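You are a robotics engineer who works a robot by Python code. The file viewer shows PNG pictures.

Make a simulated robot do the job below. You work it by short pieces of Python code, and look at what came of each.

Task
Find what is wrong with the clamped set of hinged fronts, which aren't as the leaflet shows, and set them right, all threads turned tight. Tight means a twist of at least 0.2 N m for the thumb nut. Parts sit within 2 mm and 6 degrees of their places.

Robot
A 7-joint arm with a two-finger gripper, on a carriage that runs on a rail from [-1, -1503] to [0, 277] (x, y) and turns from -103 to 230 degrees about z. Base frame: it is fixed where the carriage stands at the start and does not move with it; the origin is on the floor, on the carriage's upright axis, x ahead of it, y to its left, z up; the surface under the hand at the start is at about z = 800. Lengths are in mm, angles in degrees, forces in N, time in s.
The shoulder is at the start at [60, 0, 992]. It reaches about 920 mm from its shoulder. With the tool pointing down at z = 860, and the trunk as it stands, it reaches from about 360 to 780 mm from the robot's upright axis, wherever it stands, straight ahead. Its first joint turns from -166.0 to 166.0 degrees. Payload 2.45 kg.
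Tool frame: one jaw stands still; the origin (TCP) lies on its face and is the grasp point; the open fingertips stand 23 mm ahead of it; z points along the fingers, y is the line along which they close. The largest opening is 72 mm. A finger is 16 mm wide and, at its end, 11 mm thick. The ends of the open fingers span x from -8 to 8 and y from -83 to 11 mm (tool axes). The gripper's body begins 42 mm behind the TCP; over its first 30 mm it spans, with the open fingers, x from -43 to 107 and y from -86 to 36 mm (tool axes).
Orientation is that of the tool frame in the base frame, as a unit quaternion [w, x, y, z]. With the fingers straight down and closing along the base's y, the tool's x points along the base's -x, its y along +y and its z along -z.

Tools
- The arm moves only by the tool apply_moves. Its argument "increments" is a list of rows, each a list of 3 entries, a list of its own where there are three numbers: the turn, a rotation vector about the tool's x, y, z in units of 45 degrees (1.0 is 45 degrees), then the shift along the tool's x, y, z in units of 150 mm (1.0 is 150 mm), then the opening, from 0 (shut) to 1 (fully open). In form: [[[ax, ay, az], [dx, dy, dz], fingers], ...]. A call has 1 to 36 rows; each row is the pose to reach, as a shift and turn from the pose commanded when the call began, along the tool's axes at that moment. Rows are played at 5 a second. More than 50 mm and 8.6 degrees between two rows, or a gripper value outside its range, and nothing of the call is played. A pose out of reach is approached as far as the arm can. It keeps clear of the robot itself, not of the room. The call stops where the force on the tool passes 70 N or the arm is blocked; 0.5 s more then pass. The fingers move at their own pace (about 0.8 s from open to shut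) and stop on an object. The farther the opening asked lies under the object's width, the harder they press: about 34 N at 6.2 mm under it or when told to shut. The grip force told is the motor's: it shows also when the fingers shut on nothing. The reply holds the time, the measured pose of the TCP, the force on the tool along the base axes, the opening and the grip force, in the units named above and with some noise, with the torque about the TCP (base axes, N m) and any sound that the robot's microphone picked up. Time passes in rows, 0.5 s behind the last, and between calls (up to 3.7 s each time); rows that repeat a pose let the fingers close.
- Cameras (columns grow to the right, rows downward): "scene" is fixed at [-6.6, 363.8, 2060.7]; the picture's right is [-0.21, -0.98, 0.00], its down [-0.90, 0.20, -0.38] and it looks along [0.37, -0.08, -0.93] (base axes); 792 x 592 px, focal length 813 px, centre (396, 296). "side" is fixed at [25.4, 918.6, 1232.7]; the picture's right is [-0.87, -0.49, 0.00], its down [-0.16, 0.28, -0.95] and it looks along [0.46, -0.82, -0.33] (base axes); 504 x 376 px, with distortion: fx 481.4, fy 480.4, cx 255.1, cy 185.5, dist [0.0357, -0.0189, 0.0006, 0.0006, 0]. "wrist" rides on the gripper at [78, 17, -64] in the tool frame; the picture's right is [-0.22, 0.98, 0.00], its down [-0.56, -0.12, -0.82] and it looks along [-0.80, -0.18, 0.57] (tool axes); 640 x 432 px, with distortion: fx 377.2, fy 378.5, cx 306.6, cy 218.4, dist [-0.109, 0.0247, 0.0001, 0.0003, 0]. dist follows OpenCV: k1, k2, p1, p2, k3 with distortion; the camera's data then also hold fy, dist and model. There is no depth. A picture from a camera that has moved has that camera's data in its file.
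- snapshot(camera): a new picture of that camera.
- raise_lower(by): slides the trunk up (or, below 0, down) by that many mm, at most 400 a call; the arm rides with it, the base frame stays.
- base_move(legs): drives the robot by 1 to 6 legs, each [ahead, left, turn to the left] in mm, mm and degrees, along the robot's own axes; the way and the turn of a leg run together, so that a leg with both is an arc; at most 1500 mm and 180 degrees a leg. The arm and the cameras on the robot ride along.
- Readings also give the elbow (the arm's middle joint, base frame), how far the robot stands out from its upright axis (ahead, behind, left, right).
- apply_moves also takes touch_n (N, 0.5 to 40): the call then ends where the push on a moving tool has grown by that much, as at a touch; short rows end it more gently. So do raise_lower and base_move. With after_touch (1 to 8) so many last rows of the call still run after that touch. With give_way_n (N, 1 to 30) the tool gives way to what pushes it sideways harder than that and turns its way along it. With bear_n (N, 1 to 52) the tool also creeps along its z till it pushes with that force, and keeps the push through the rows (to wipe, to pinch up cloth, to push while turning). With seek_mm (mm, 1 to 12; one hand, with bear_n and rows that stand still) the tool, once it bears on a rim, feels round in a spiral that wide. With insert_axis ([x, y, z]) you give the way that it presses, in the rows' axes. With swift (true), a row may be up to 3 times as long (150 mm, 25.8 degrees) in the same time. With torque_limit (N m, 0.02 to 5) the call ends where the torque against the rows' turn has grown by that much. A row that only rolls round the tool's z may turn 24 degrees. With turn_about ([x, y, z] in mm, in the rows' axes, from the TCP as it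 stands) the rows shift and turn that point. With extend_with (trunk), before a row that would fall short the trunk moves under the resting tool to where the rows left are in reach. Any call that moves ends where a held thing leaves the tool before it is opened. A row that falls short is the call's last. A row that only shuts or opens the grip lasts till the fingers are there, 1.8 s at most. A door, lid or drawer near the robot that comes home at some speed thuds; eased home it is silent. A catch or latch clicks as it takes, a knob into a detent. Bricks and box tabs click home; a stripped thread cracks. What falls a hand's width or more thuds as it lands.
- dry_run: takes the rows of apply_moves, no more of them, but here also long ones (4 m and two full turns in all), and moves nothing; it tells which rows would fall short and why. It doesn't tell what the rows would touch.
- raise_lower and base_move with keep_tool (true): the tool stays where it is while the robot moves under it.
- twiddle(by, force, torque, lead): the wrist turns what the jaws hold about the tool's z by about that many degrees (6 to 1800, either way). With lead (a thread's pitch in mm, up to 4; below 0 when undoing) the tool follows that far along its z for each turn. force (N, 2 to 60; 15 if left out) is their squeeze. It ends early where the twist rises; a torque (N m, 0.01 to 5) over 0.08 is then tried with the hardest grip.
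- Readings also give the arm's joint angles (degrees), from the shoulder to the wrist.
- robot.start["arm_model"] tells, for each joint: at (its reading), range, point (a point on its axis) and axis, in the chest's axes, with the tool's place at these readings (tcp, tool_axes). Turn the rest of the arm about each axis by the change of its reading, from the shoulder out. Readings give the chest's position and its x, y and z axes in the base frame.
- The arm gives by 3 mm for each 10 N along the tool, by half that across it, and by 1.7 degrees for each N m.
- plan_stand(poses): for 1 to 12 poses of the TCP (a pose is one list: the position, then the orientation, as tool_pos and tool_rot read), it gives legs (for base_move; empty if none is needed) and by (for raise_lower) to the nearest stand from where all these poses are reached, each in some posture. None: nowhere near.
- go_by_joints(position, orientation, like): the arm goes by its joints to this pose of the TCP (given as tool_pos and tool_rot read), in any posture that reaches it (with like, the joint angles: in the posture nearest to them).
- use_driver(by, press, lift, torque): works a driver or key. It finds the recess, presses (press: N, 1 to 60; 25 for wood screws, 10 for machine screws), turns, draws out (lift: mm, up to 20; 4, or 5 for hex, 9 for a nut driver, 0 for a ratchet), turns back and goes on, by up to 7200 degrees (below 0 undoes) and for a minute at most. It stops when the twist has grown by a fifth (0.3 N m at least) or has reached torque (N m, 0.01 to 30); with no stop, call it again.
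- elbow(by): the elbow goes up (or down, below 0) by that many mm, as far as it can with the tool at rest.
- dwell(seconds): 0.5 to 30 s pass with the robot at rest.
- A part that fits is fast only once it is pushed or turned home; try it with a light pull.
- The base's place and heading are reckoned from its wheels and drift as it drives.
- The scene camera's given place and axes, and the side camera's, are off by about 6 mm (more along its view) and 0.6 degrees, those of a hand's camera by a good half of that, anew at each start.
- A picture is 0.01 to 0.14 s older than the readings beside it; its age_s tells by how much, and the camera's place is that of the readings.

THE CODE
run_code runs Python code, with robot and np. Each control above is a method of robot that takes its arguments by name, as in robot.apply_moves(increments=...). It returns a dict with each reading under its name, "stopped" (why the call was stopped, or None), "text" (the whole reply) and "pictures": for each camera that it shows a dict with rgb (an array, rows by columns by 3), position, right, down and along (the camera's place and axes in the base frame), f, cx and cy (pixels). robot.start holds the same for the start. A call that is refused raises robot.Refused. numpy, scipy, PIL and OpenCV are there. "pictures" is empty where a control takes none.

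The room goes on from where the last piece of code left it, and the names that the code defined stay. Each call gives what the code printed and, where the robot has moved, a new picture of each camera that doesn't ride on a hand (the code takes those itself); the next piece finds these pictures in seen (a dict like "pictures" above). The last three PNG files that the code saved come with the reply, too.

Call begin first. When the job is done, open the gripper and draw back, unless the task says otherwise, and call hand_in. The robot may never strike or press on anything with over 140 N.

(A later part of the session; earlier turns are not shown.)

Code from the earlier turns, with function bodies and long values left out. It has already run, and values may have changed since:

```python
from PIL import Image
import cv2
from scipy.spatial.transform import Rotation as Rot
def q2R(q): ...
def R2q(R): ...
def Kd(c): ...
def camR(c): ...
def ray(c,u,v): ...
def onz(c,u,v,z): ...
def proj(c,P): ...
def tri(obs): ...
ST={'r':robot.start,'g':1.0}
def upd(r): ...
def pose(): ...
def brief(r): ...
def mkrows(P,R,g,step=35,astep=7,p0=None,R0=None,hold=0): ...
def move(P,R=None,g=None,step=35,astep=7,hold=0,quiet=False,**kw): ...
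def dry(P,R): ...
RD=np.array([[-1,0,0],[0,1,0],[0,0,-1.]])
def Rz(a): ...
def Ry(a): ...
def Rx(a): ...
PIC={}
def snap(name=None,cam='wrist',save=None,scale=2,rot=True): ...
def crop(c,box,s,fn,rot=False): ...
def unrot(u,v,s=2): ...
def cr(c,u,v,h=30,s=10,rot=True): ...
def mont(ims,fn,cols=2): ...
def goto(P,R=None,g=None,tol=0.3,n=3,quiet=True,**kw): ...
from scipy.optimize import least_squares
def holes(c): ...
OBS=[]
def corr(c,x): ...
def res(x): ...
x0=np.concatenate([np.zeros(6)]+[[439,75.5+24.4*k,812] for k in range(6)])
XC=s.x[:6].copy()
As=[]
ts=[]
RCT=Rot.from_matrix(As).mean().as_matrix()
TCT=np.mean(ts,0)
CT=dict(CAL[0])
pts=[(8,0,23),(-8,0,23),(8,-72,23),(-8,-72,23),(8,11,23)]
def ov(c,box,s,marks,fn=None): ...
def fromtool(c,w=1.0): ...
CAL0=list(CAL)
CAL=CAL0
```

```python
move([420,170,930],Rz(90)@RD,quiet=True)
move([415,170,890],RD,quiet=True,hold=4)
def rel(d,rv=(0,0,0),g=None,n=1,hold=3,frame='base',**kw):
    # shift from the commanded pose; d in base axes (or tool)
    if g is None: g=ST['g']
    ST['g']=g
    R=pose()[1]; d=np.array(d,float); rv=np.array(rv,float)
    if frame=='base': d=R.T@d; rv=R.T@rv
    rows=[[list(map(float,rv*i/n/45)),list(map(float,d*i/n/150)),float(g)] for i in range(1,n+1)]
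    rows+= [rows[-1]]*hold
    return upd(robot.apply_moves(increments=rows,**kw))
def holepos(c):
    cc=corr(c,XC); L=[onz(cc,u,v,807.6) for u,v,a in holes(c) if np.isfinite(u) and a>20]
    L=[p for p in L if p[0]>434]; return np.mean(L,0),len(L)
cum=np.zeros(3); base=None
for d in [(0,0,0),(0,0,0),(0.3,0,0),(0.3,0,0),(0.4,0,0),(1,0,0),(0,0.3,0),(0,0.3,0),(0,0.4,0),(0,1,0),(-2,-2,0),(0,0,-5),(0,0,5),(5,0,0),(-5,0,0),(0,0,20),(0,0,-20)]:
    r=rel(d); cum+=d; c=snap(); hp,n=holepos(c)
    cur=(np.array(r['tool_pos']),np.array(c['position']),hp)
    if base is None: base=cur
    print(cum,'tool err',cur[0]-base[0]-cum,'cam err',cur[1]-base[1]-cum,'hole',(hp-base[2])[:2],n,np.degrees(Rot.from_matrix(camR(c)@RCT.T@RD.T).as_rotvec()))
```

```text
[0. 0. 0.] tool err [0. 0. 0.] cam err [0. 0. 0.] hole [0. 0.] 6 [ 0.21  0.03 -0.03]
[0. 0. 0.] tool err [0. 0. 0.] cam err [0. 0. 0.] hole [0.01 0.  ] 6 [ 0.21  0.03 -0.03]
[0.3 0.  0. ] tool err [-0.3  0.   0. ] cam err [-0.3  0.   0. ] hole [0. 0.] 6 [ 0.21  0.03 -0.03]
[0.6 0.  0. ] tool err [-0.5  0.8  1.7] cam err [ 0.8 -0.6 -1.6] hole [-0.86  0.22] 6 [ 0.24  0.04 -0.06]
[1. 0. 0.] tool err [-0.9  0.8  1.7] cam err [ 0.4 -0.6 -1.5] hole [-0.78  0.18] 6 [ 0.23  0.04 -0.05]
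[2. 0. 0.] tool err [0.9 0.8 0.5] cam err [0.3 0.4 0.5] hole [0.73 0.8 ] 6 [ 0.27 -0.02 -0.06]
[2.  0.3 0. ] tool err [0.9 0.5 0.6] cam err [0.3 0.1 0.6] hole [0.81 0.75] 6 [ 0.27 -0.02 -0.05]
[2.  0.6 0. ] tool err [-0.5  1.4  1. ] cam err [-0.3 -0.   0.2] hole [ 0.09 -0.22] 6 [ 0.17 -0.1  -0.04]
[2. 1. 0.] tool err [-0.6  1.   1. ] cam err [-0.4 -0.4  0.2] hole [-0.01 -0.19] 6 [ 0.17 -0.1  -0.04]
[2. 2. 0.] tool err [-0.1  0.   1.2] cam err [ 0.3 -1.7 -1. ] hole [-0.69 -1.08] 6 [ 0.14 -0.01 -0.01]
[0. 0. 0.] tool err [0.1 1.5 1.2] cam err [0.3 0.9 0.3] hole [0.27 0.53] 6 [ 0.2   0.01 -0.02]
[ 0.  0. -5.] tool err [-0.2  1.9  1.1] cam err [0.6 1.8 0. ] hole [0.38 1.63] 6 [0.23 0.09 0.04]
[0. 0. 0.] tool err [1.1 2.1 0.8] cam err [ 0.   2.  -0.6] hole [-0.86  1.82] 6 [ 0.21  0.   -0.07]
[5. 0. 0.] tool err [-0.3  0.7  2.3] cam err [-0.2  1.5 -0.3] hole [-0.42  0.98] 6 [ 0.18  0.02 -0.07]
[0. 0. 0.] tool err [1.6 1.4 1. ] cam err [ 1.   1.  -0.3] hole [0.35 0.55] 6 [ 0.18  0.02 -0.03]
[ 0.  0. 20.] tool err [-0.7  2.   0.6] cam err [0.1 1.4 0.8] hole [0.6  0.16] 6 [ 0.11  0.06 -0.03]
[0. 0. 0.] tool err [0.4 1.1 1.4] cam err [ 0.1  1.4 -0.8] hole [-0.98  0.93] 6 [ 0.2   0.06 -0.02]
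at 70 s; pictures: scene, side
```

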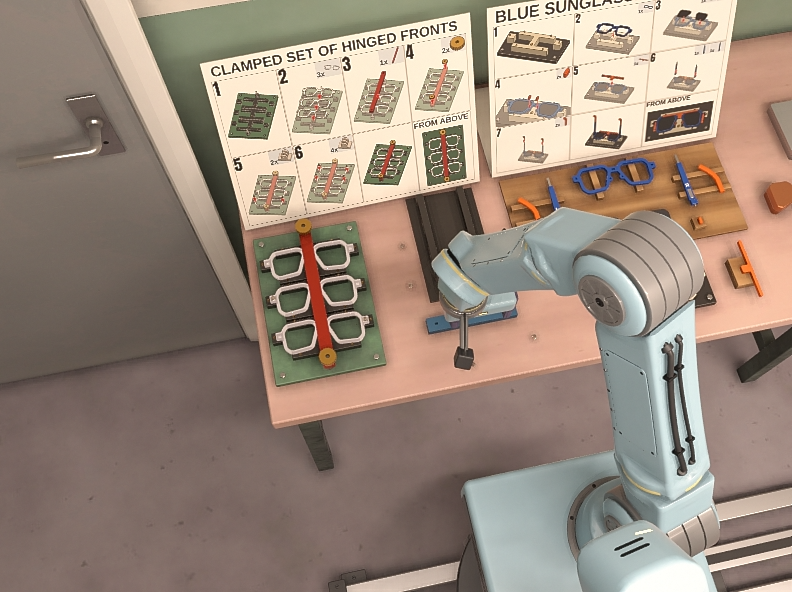

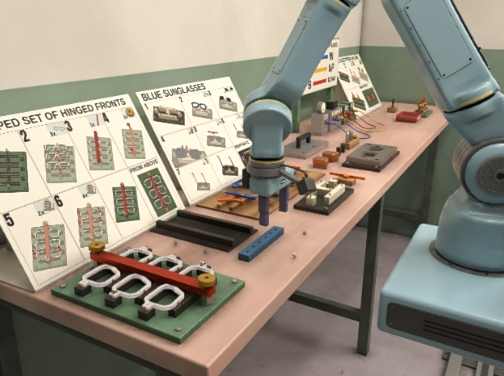

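```python
HP=np.array([[439.5,76.6+24.1*k,807.6] for k in range(6)])
def campos_from_holes(c,Rfix=None):
    cc=corr(c,XC)
    if Rfix is not None: cc['right'],cc['down'],cc['along']=Rfix.T
    uv=sorted([(u,v) for u,v,a in holes(c) if np.isfinite(u) and a>20 and onz(cc,u,v,807.6)[0]>434])
    uv=np.array(uv)
    def f(x):
        d=dict(cc); d['position']=x; return (proj(d,HP)-uv).ravel()
    return least_squares(f,cc['position']).x
cum=np.zeros(3); base=None; EX=[]
for d in [(0,0,0),(0.2,0,0),(0.2,0,0),(0.2,0,0),(0.2,0,0),(0.2,0,0),(1,0,0),(0,0.2,0),(0,0.2,0),(0,0.2,0),(0,0.2,0),(0,0.2,0),(0,1,0),(-2,-2,0),(0,0,-5),(0,0,5),(5,0,0),(-5,0,0),(0,5,0),(0,-5,0),(0,0,10),(0.2,0,-10),(0,0,10),(0,0.2,-10)]:
    r=rel(d); cum+=d; c=snap(); EX.append((cum.copy(),c))
Rm=Rot.from_matrix([camR(corr(c,XC)) for _,c in EX]).mean().as_matrix()
b=campos_from_holes(EX[0][1],Rm)
for cum,c in EX:
    print(cum,'true-cmd',campos_from_holes(c,Rm)-b-cum,'read-cmd',c['position']-EX[0][1]['position']-cum)
```

```text
[0. 0. 0.] true-cmd [0. 0. 0.] read-cmd [0. 0. 0.]
[0.2 0.  0. ] true-cmd [-0.21 -0.02 -0.03] read-cmd [-0.2  0.   0. ]
[0.4 0.  0. ] true-cmd [-0.44 -0.01 -0.01] read-cmd [-0.4  0.   0. ]
[0.6 0.  0. ] true-cmd [-0.62 -0.01 -0.01] read-cmd [-0.6  0.   0. ]
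[0.8 0.  0. ] true-cmd [ 0.19 -0.2   0.  ] read-cmd [ 1.2 -1.   1.3]
[1. 0. 0.] true-cmd [-0.05 -0.19  0.03] read-cmd [ 1.  -1.   1.3]
[2. 0. 0.] true-cmd [-0.03 -0.4   0.03] read-cmd [ 0.4 -0.2  1.2]
[2.  0.2 0. ] true-cmd [-0.04 -0.58  0.04] read-cmd [ 0.4 -0.4  1.2]
[2.  0.4 0. ] true-cmd [-0.07 -0.79  0.04] read-cmd [ 0.3 -0.6  1.2]
[2.  0.6 0. ] true-cmd [-0.03 -1.    0.04] read-cmd [ 0.4 -0.8  1.2]
[2.  0.8 0. ] true-cmd [-0.05 -1.19  0.05] read-cmd [ 0.4 -1.   1.2]
[2. 1. 0.] true-cmd [ 0.2  -0.41  0.01] read-cmd [1.2 0.  0.6]
[2. 2. 0.] true-cmd [ 0.37 -0.4   0.06] read-cmd [ 0.6  0.  -0.4]
[0. 0. 0.] true-cmd [-0.35 -0.92  0.14] read-cmd [ 0.4 -1.4  1.1]
[ 0.  0. -5.] true-cmd [-0.31 -1.06 -0.16] read-cmd [-0.5 -2.2 -0.1]
[0. 0. 0.] true-cmd [-0.11 -0.83  0.38] read-cmd [-0.8 -1.7  1.7]
[5. 0. 0.] true-cmd [ 0.07 -1.29  0.39] read-cmd [ 0.4 -1.7 -0.3]
[0. 0. 0.] true-cmd [-0.4  -1.15  0.43] read-cmd [0.  0.2 2.1]
[0. 5. 0.] true-cmd [-0.22 -0.97 -0.61] read-cmd [ 0.8 -1.2 -0.3]
[0. 0. 0.] true-cmd [-0.2  -0.72  0.43] read-cmd [ 0.6 -0.6  1. ]
[ 0.  0. 10.] true-cmd [-0.12 -0.57  0.02] read-cmd [ 0.4  0.1 -0.2]
[0.2 0.  0. ] true-cmd [-0.23 -0.59 -0.22] read-cmd [0.7 0.4 0.5]
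[ 0.2  0.  10. ] true-cmd [-0.46 -1.05  0.05] read-cmd [ 0.5 -1.   0.3]
[0.2 0.2 0. ] true-cmd [-0.59 -1.37 -0.34] read-cmd [ 0.1 -1.6  0.5]
at 92 s; pictures: scene, side
```

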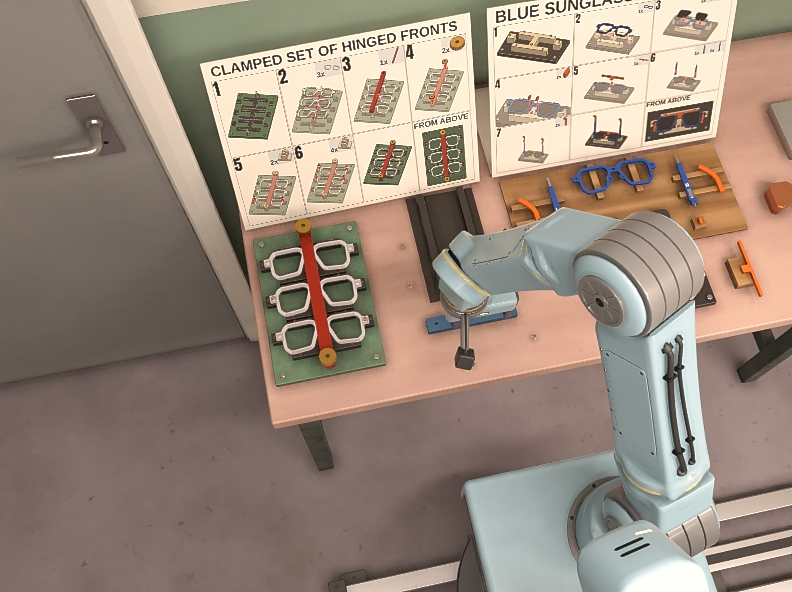

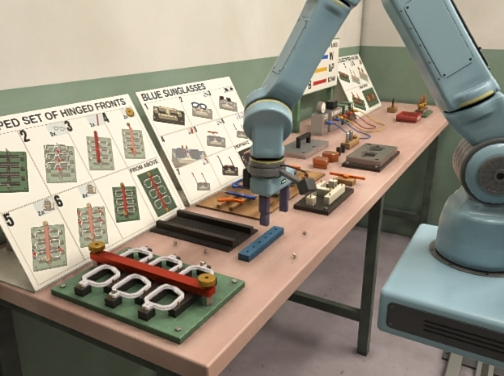

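```python
CT['position']=np.array([78,17,-64.])
FP=np.array([(8,-71.8,23),(-8,-71.8,23),(8,0,23)],float); FU=np.array([(99.5,155),(125.5,184),(319.8,112.8)])
CALm=[fromtool(c,0.5) for c in CAL0]; nv=len(CALm)
def res2(x,wf=1.0):
    P=x[6:24].reshape(-1,3); N=x[24:].reshape(nv,6)
    cs=[corr(corr(c,n),x) for c,n in zip(CALm,N)]
    a=np.concatenate([proj(cs[i],P[k])[0]-[u,v] for i,k,u,v,a in OBS])/0.15
    f=(proj(corr(CT,x),FP)-FU).ravel()/1.0*wf
    return np.concatenate([a,(N[:,:3]/0.46).ravel(),(N[:,3:]/0.05).ravel(),x[:3]/3.5,x[3:6]/0.4,f])
x1=np.concatenate([x0,np.zeros(6*nv)])
for wf in (0,1):
    s=least_squares(res2,x1,args=(wf,))
    print(wf,s.cost*2,len(s.fun)-len(s.x),s.x[:6],corr(CT,s.x)['position']); print(s.x[6:24].reshape(-1,3)); print((proj(corr(CT,s.x),FP)-FU).ravel())
    print(np.sqrt(np.diag(np.linalg.inv(s.jac.T@s.jac)))[:9])
```

```text
0 27.138536462578923 86 [-3.38 -1.4   5.36  0.05 -0.44 -0.12] [ 75.23  12.92 -59.77]
[[439.31  76.77 811.75]
 [439.41 100.68 811.74]
 [439.51 124.56 811.72]
 [439.63 148.44 811.69]
 [439.71 172.34 811.69]
 [439.79 196.3  811.64]]
[-1.84  2.07  0.76  4.03 -2.95  2.35]
[0.59 1.33 1.17 0.09 0.24 0.21 0.41 0.59 2.01]
1 36.864475492260084 86 [-4.2  -0.67  5.31  0.04 -0.19 -0.29] [ 75.05  12.04 -60.4 ]
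[[439.5   77.21 813.33]
 [439.48 100.98 813.32]
 [439.45 124.72 813.3 ]
 [439.45 148.45 813.26]
 [439.41 172.21 813.25]
 [439.37 196.02 813.2 ]]
[-1.13 -1.01  1.23  1.31 -1.35 -0.2 ]
[0.4  0.29 0.55 0.09 0.18 0.15 0.32 0.32 0.52]
at 92 s; pictures: none, as the robot has not moved
```

```python
def res3(x):
    P=x[6:24].reshape(-1,3)
    return np.concatenate([res2(x,0.7),[(np.linalg.norm(P[5]-P[0])-120)/0.3]])
s=least_squares(res3,x1); XC=s.x[:6].copy(); print(s.cost*2,XC,corr(CT,XC)['position'],s.x[6:24].reshape(-1,3),(proj(corr(CT,s.x),FP)-FU).ravel())
CTC=corr(CT,XC)   # camera in tool frame
CMD={'p':pose()[0],'R':pose()[1],'n':1}
def meas(c):
    R=camR(c)@RCT.T
    return 0.5*(np.array(c['position'])-R@np.array([78,17,-64.])+c['tool'][0]),R
def sync(reset=False):
    c=snap(); p,R=meas(c)
    if reset: CMD['n']=0
    k=1/(min(CMD['n'],7)+1); CMD['n']+=1
    CMD['p']=CMD['p']+k*(p-CMD['p'])
    CMD['R']=Rot.from_rotvec(k*Rot.from_matrix(R@CMD['R'].T).as_rotvec()).as_matrix()@CMD['R']
    return c
def go(P=None,R=None,g=None,d=None,step=35,astep=7,hold=3,quiet=True,dosync=True,**kw):
    if P is None: P=CMD['p'].copy()
    P=np.array(P,float)
    if d is not None: P=P+np.array(d,float)
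    if R is None: R=CMD['R']
    if g is None: g=ST['g']
    ST['g']=g
    rows=mkrows(P,R,g,step,astep,CMD['p'],CMD['R'],hold)
    if len(rows)>36:
        Rh=CMD['R']@Rot.from_rotvec(0.5*Rot.from_matrix(CMD['R'].T@R).as_rotvec()).as_matrix()
        r=go((P+CMD['p'])/2,Rh,g,None,step,astep,0,True,False,**kw)
        if r['stopped']: return r
        return go(P,R,g,None,step,astep,hold,quiet,dosync,**kw)
    r=upd(robot.apply_moves(increments=rows,**kw))
    CMD['p']=P;CMD['R']=R
    if r['stopped'] or np.linalg.norm(np.array(r['tool_pos'])-P)>4.5:
        print('STOP/OFF',r['stopped'],np.array(r['tool_pos'])-P); sync(True)
    elif dosync and hold>=2: sync()
    if not quiet or r['stopped']: brief(r)
    return r
def look(name=None,n=1):
    c=snap()
    if n>1: c['rgb']=np.mean([c['rgb']]+[snap()['rgb'] for _ in range(n-1)],0).round().astype(np.uint8)
    pm,Rm=meas(c)
    p=0.7*CMD['p']+0.3*pm
    c['tp']=p;c['tR']=Rm
    c['position']=p+Rm@CTC['position']; c['right'],c['down'],c['along']=(Rm@camR(CTC)).T
    if name: PIC[name]=c
    return c
def show(c,fn='a.png'): crop(c,(0,0,640,432),2,fn,True)
sync(True)
go([415,200,930],RD); 
go([440,300,920],Rz(90)@RD,g=0.6)
go([440,330,895],Rz(90)@RD); show(look('n1'),'a.png')
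go([600,330,895],Rz(90)@RD); show(look('n2'),'b.png')
go([520,330,895],Rz(90)@RD); show(look('n3'),'c.png')
print(CMD)
```

```text
35.205900889328724 [-3.84 -0.53  4.41  0.07 -0.24 -0.27] [ 75.6   12.54 -61.03] [[439.62  76.68 812.63]
 [439.62 100.66 812.63]
 [439.61 124.59 812.6 ]
 [439.63 148.51 812.56]
 [439.61 172.48 812.55]
 [439.58 196.49 812.49]] [-0.34 -0.68  1.78  1.4  -2.48  0.39]
{'p': array([520.12, 329.95, 894.92]), 'R': array([[-0., -1.,  0.],
       [-1.,  0.,  0.],
       [-0., -0., -1.]]), 'n': 6}
at 100 s; pictures: scene, side, a.png, b.png, c.png
```

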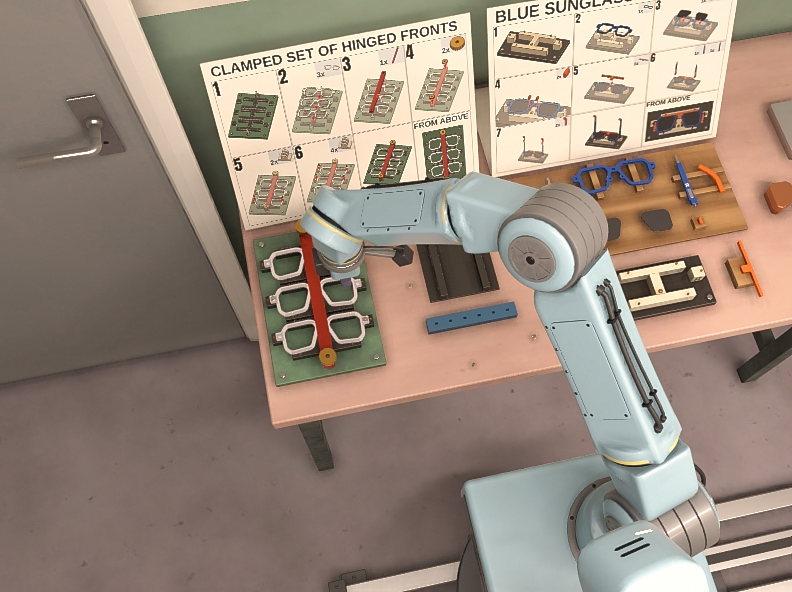

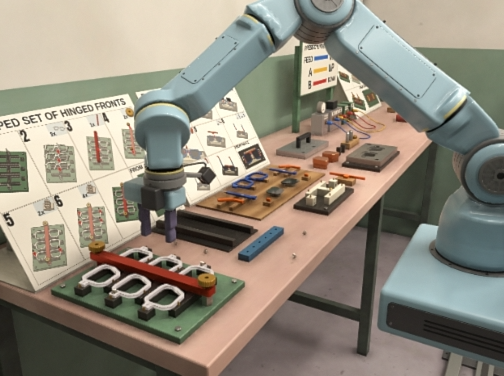

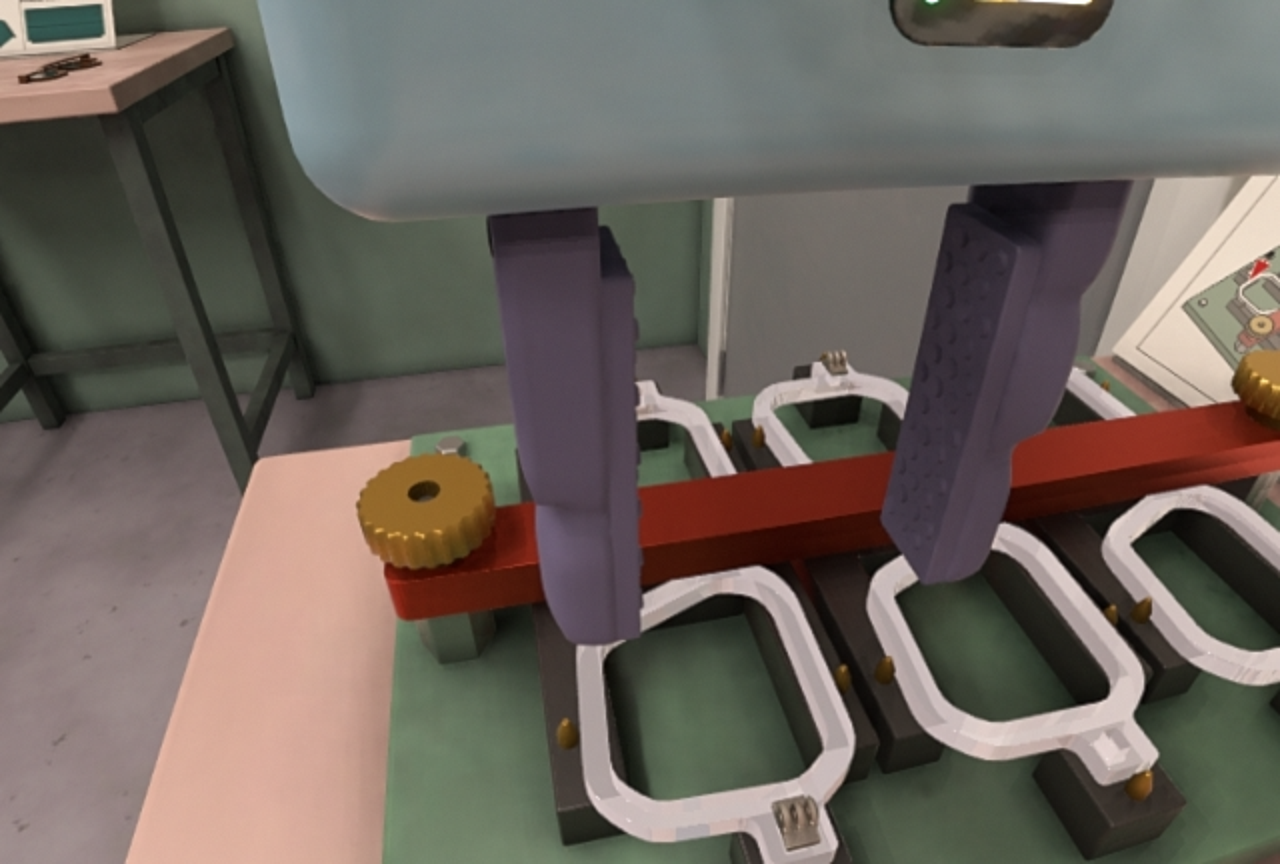

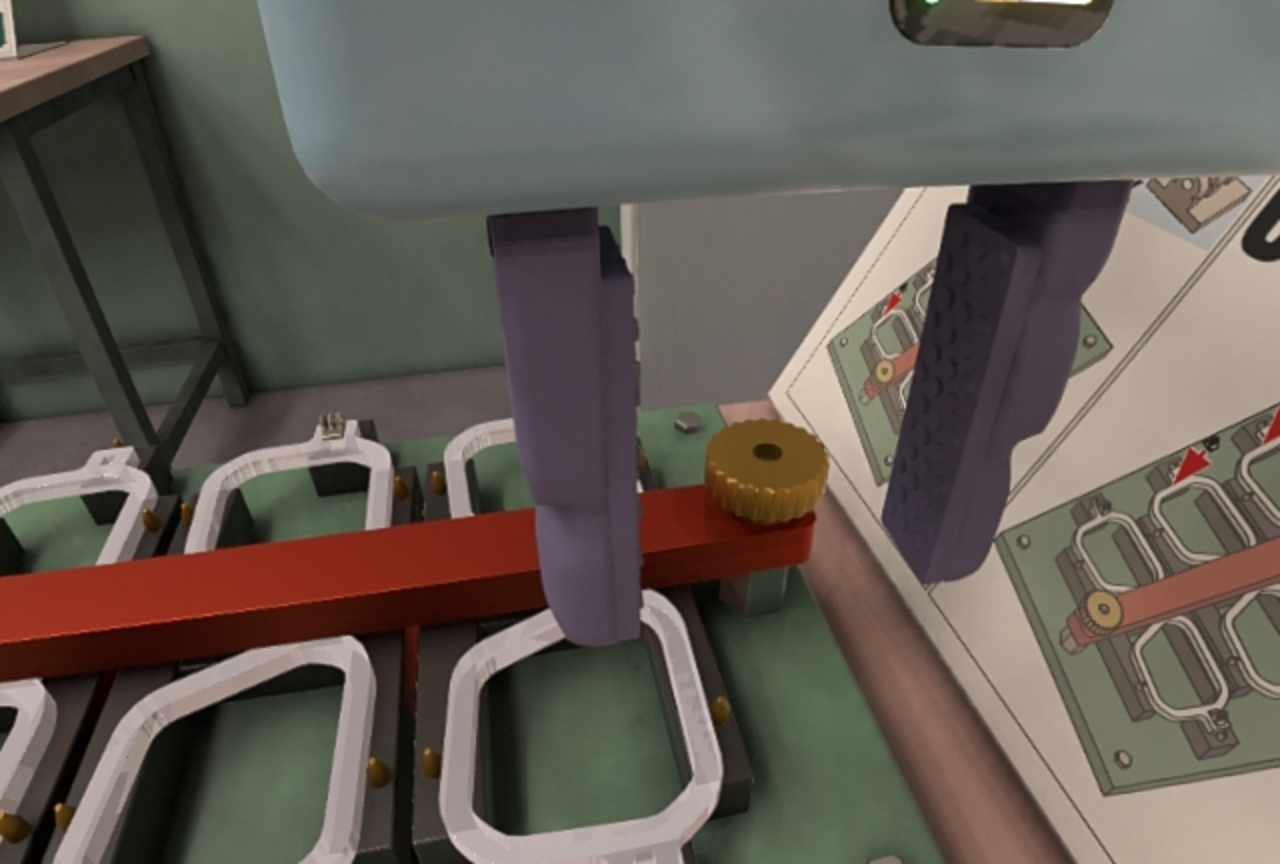

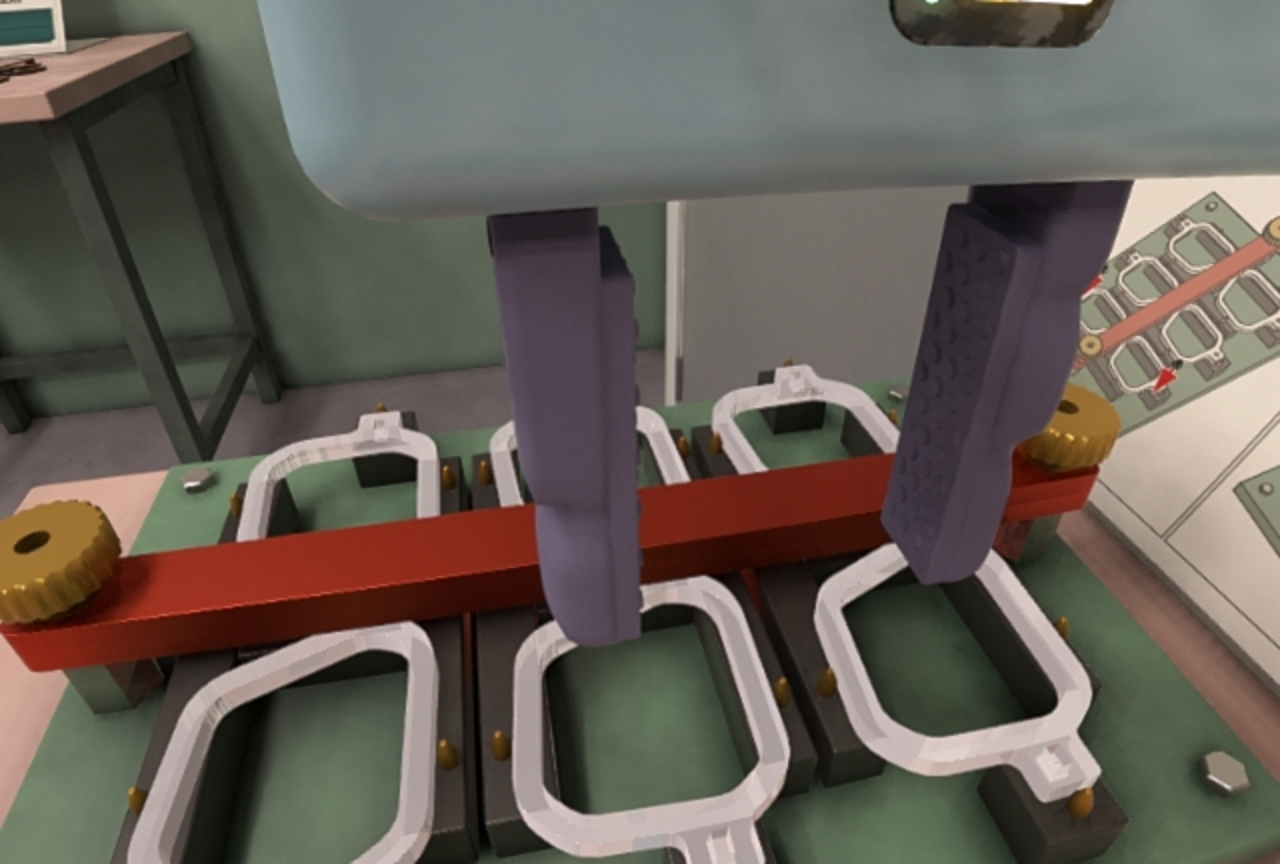

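```python
go([520,383,920],RD)
go([385,400,900],RD); show(look('n4'),'a.png')
go([610,400,900],RD); show(look('n5'),'b.png')
go([520,430,920],Rz(-90)@RD)
go([500,450,890],Rz(-90)@RD); show(look('n6'),'c.png')
print(tri([(PIC['n1'],*unrot(424,491)),(PIC['n3'],*unrot(32,542)),(corr(fromtool(PIC['j3'],.5),XC),*unrot(651,621))]))
print(tri([(PIC['n2'],*unrot(767,452)),(PIC['n3'],*unrot(1068,408)),(corr(fromtool(PIC['j2'],.5),XC),*unrot(659,439))]))
```

```text
(array([406.44, 379.84, 856.27]), [array([-2.2, -0.2]), array([ 2.9, -0.7]), array([ 1.1, -0. ])])
(array([638.69, 379.26, 856.54]), [array([-0.3,  0.2]), array([-0. ,  0.4]), array([-0.2, -0.5])])
at 112 s; pictures: scene, side, a.png, b.png, c.png
```

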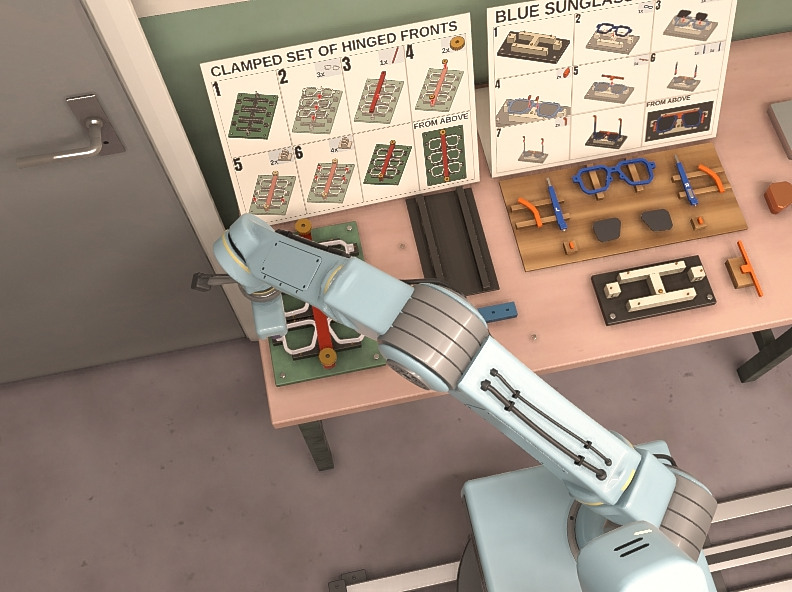

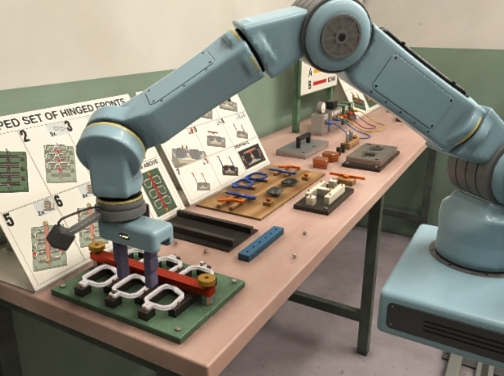

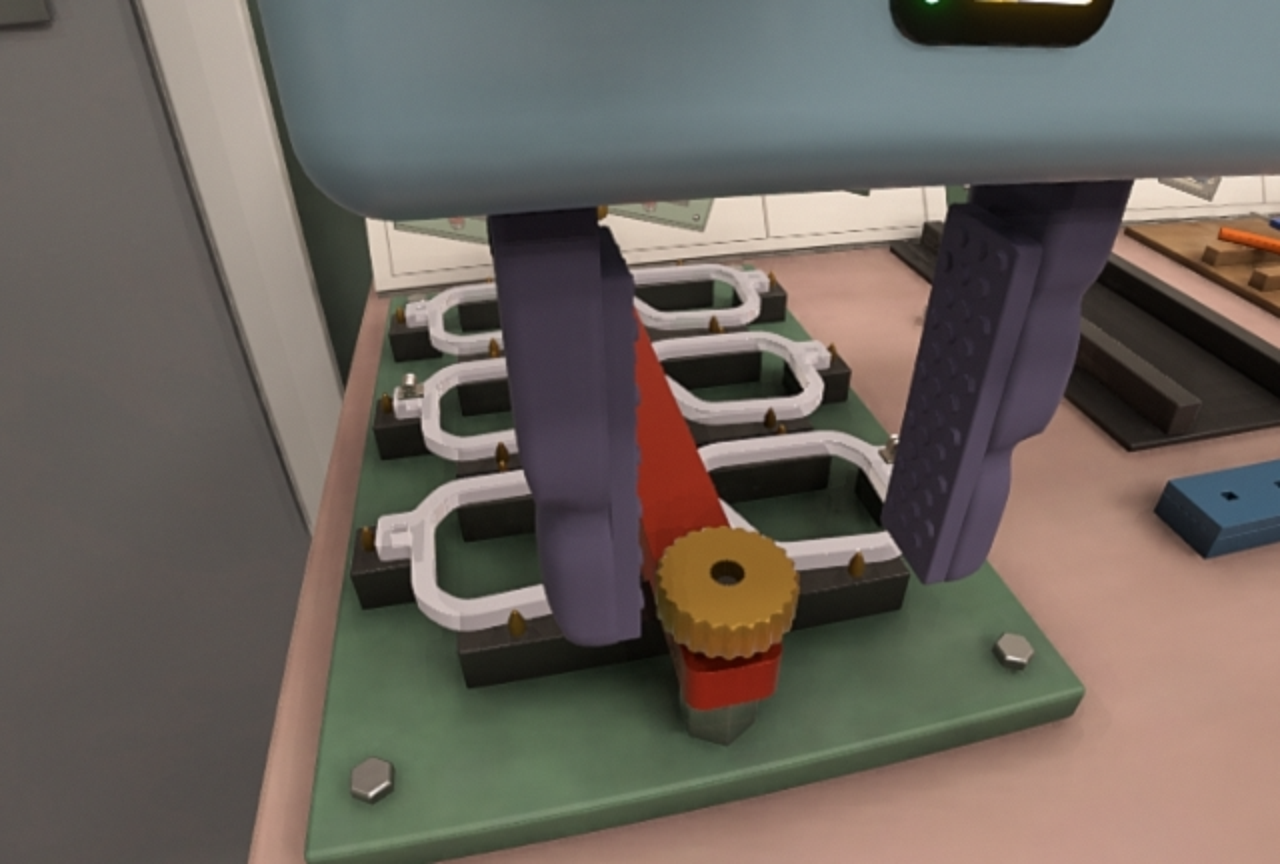

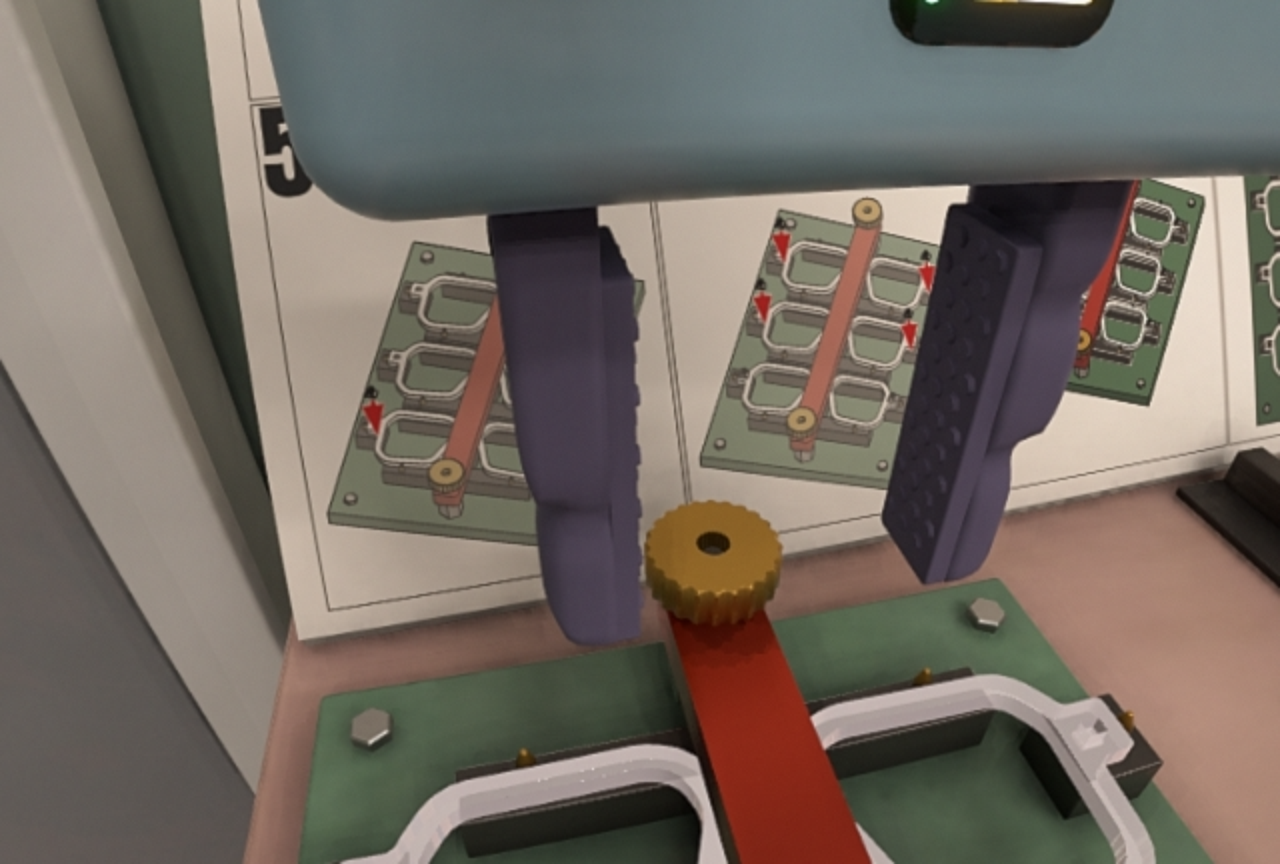

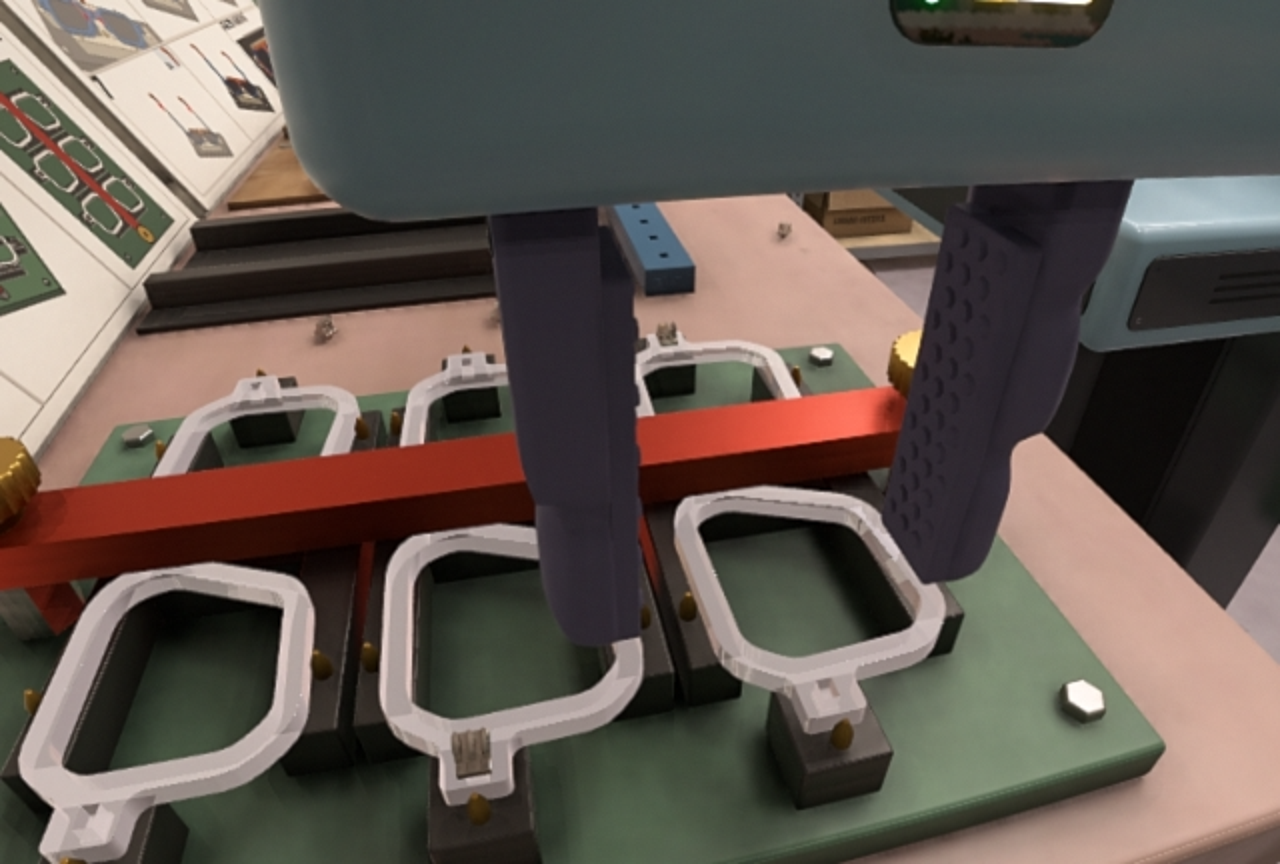

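```python
N1,e=tri([(PIC['n1'],*unrot(424,491)),(PIC['n4'],*unrot(727.5,572))]); print(N1,e)
N2,e=tri([(PIC['n2'],*unrot(767,452)),(PIC['n5'],*unrot(713,543))]); print(N2,e)
def circ(C,r,n=24): return [np.array(C)+[r*np.cos(a),r*np.sin(a),0] for a in np.linspace(0,2*np.pi,n,endpoint=False)]
ims=[]
for k,N in (('n1',N1),('n4',N1),('n2',N2),('n5',N2)):
    c=PIC[k]; u,v=proj(c,N)[0].round().astype(int)
    ims.append(ov(c,(u-50,v-70,u+50,v+30),6,[(proj(c,circ(N,12)),(0,255,0)),(proj(c,circ(N-[0,0,8],12)),(0,255,255))]).rotate(180))
mont(ims,'a.png')
print('bar corner',tri([(PIC['n1'],*unrot(388,572)),(PIC['n4'],*unrot(781,652))]))
print('near R hinge',tri([(PIC['n1'],*unrot(797,820)),(PIC['n6'],*unrot(667,333))]))
print('mid L hinge',tri([(PIC['n1'],*unrot(834,361)),(PIC['n6'],*unrot(471,750)),(PIC['n4'],*unrot(409,385)),(PIC['n2'],*unrot(332,425))]))
```

```text
[405.67 379.21 856.94] [array([ 0.1, -0.1]), array([0.1, 0.1])]
[638.45 378.93 856.76] [array([-0. ,  0.1]), array([-0. , -0.1])]
bar corner (array([395.86, 370.9 , 843.42]), [array([ 0.8, -0.9]), array([0.9, 0.9])])
near R hinge (array([463.32, 309.37, 832.79]), [array([-0.1,  0. ]), array([-0.1, -0. ])])
mid L hinge (array([529.88, 449.  , 832.36]), [array([-1.7, -0.8]), array([ 0.9, -1.4]), array([ 0.4, -0.3]), array([2.3, 0.7])])
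at 112 s; pictures: a.png
```

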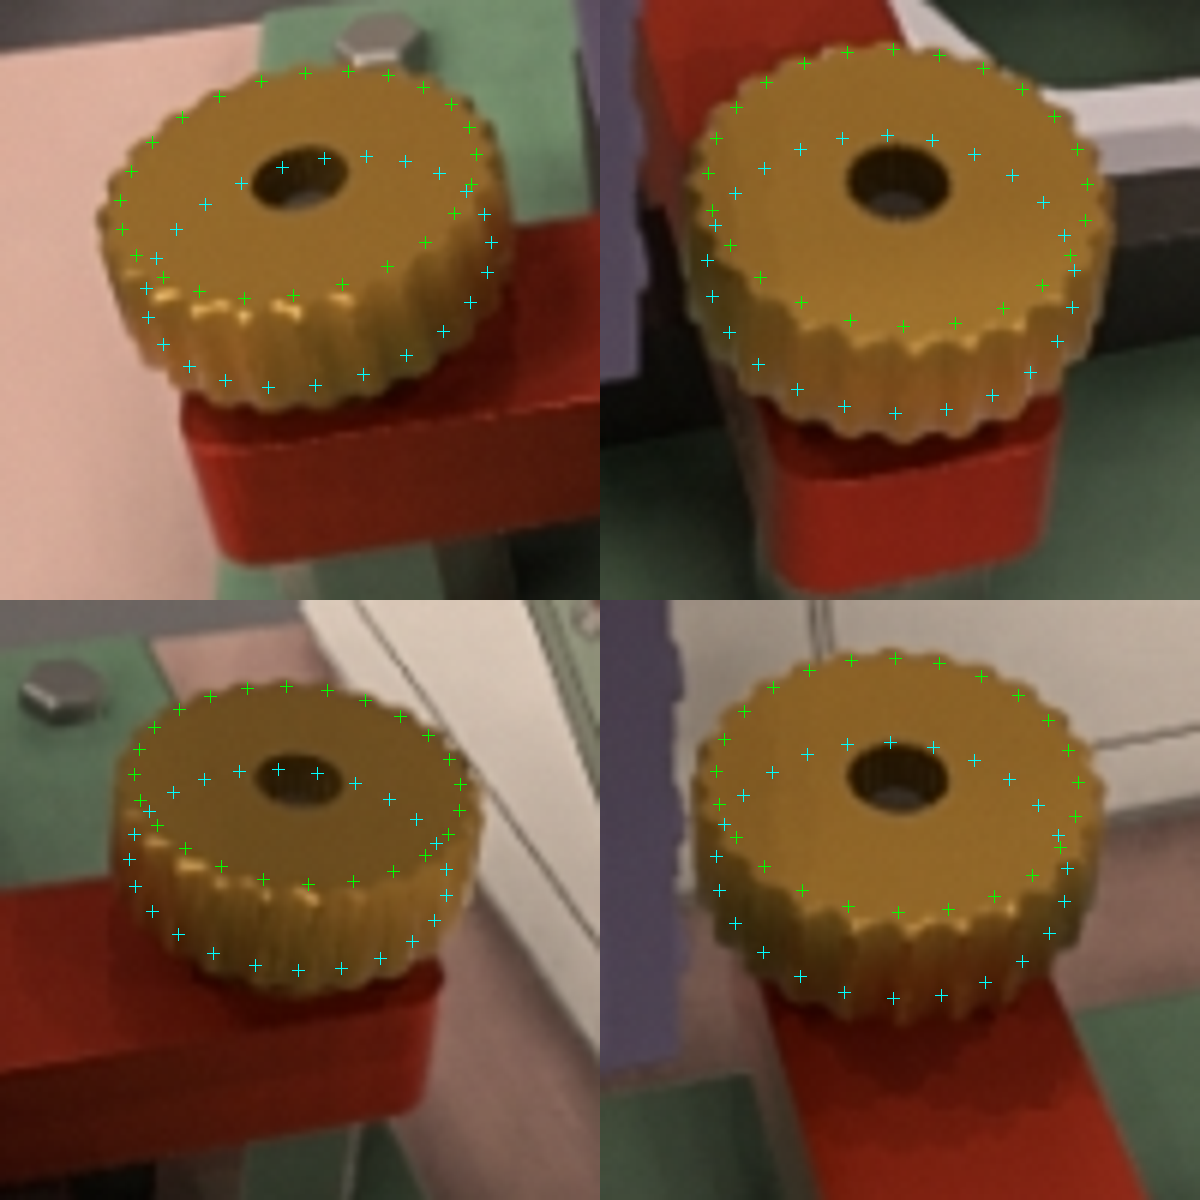

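```python
go([500,430,920]); go([405.7,395.5,910],RD,g=0.5)
r=go([405.7,395.5,871],RD,step=10,touch_n=5,quiet=False)
c=look('g1'); show(c)
print(CMD['p'])
```

```text
t 118.3 pos [405.9, 395.9, 871.6] rot [0.0, -0.002, 1.0, -0.002] F [0.2, -0.3, 0.1] T [-0.01, 0.01, 0.0] gap 35.6 gf 0.1 stop None
[405.7  395.55 871.08]
at 118 s; pictures: scene, side, a.png
```

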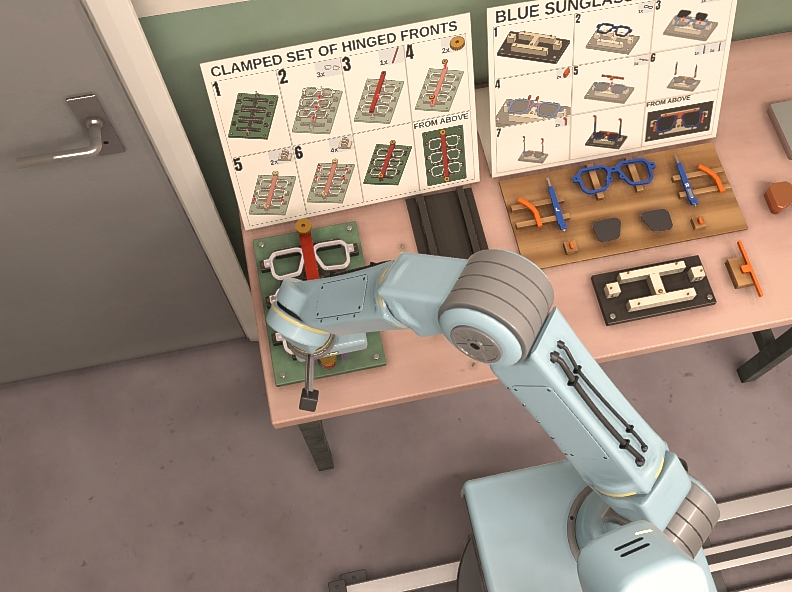

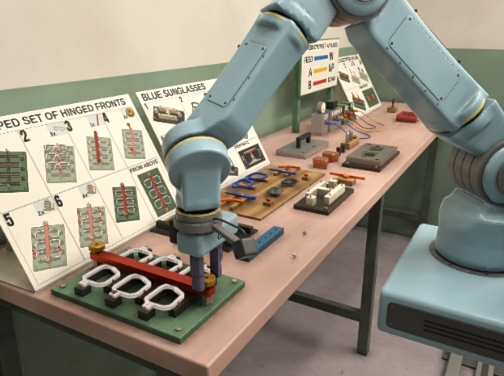

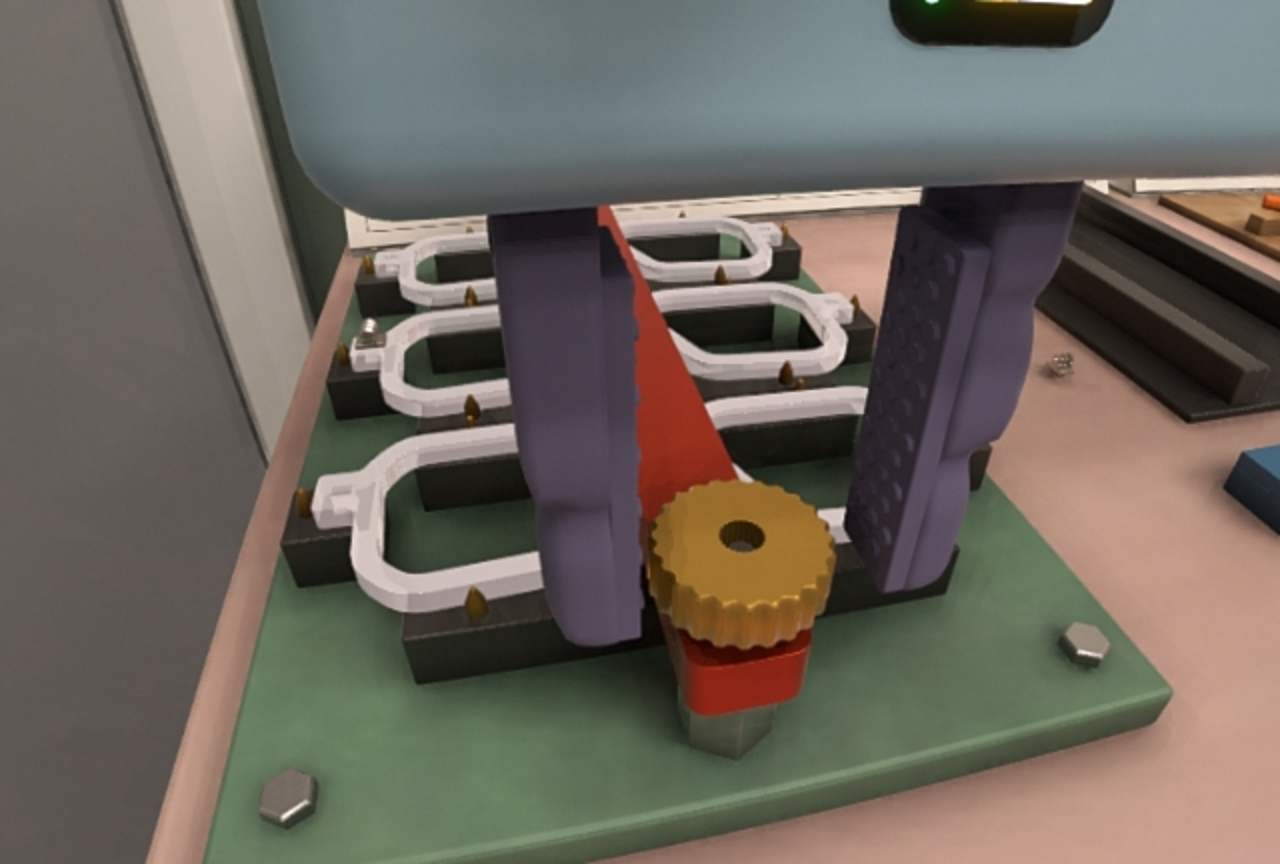

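```python
r=go(d=[0,-2.6,0],quiet=False)
r=go(g=0.0,hold=5,dosync=False,quiet=False); print(r['text'])
c=look('g2'); show(c)
```

```text
t 119.2 pos [406.8, 392.6, 871.6] rot [0.001, -0.002, 1.0, -0.001] F [0.8, 0.4, 0.0] T [0.03, 0.02, 0.01] gap 35.6 gf 0.2 stop None
t 121.0 pos [406.8, 392.1, 871.6] rot [0.001, -0.002, 1.0, -0.001] F [-0.6, -2.6, 0.1] T [0.01, -0.01, 0.01] gap 25.7 gf 33.7 stop None
time_s: 121.0
tool_pos: [406.8, 392.1, 871.6]
tool_rot: [0.001, -0.002, 1.0, -0.001]
contact_force: [-0.6, -2.6, 0.1]
mean force: [-0.13, -1.34, 0.36]
wrist_torque: [0.01, -0.01, 0.01]
finger_gap: 25.7
gripper_force: 33.7
joint angles: [-39.4, 40.4, 13.4, 100.9, -26.0, 47.0, 47.7]
elbow: [279.0, 191.5, 1279.1]
joints allow a turn about the tool's z of: [250.0, -240.0]
trunk travel left (down, up): [-475.0, 115.0]
robot x, y, heading: [-2.2, 0.5, -0.2]
stands out: [471.0, 228.0, 487.0, 1713.0]
chest position: [0.9, -0.5, 992.0]
chest axes: [[1.0, 0.0, 0.0], [0.0, 1.0, 0.0001], [0.0, -0.0001, 1.0]]
at 121 s; pictures: scene, side, a.png
```

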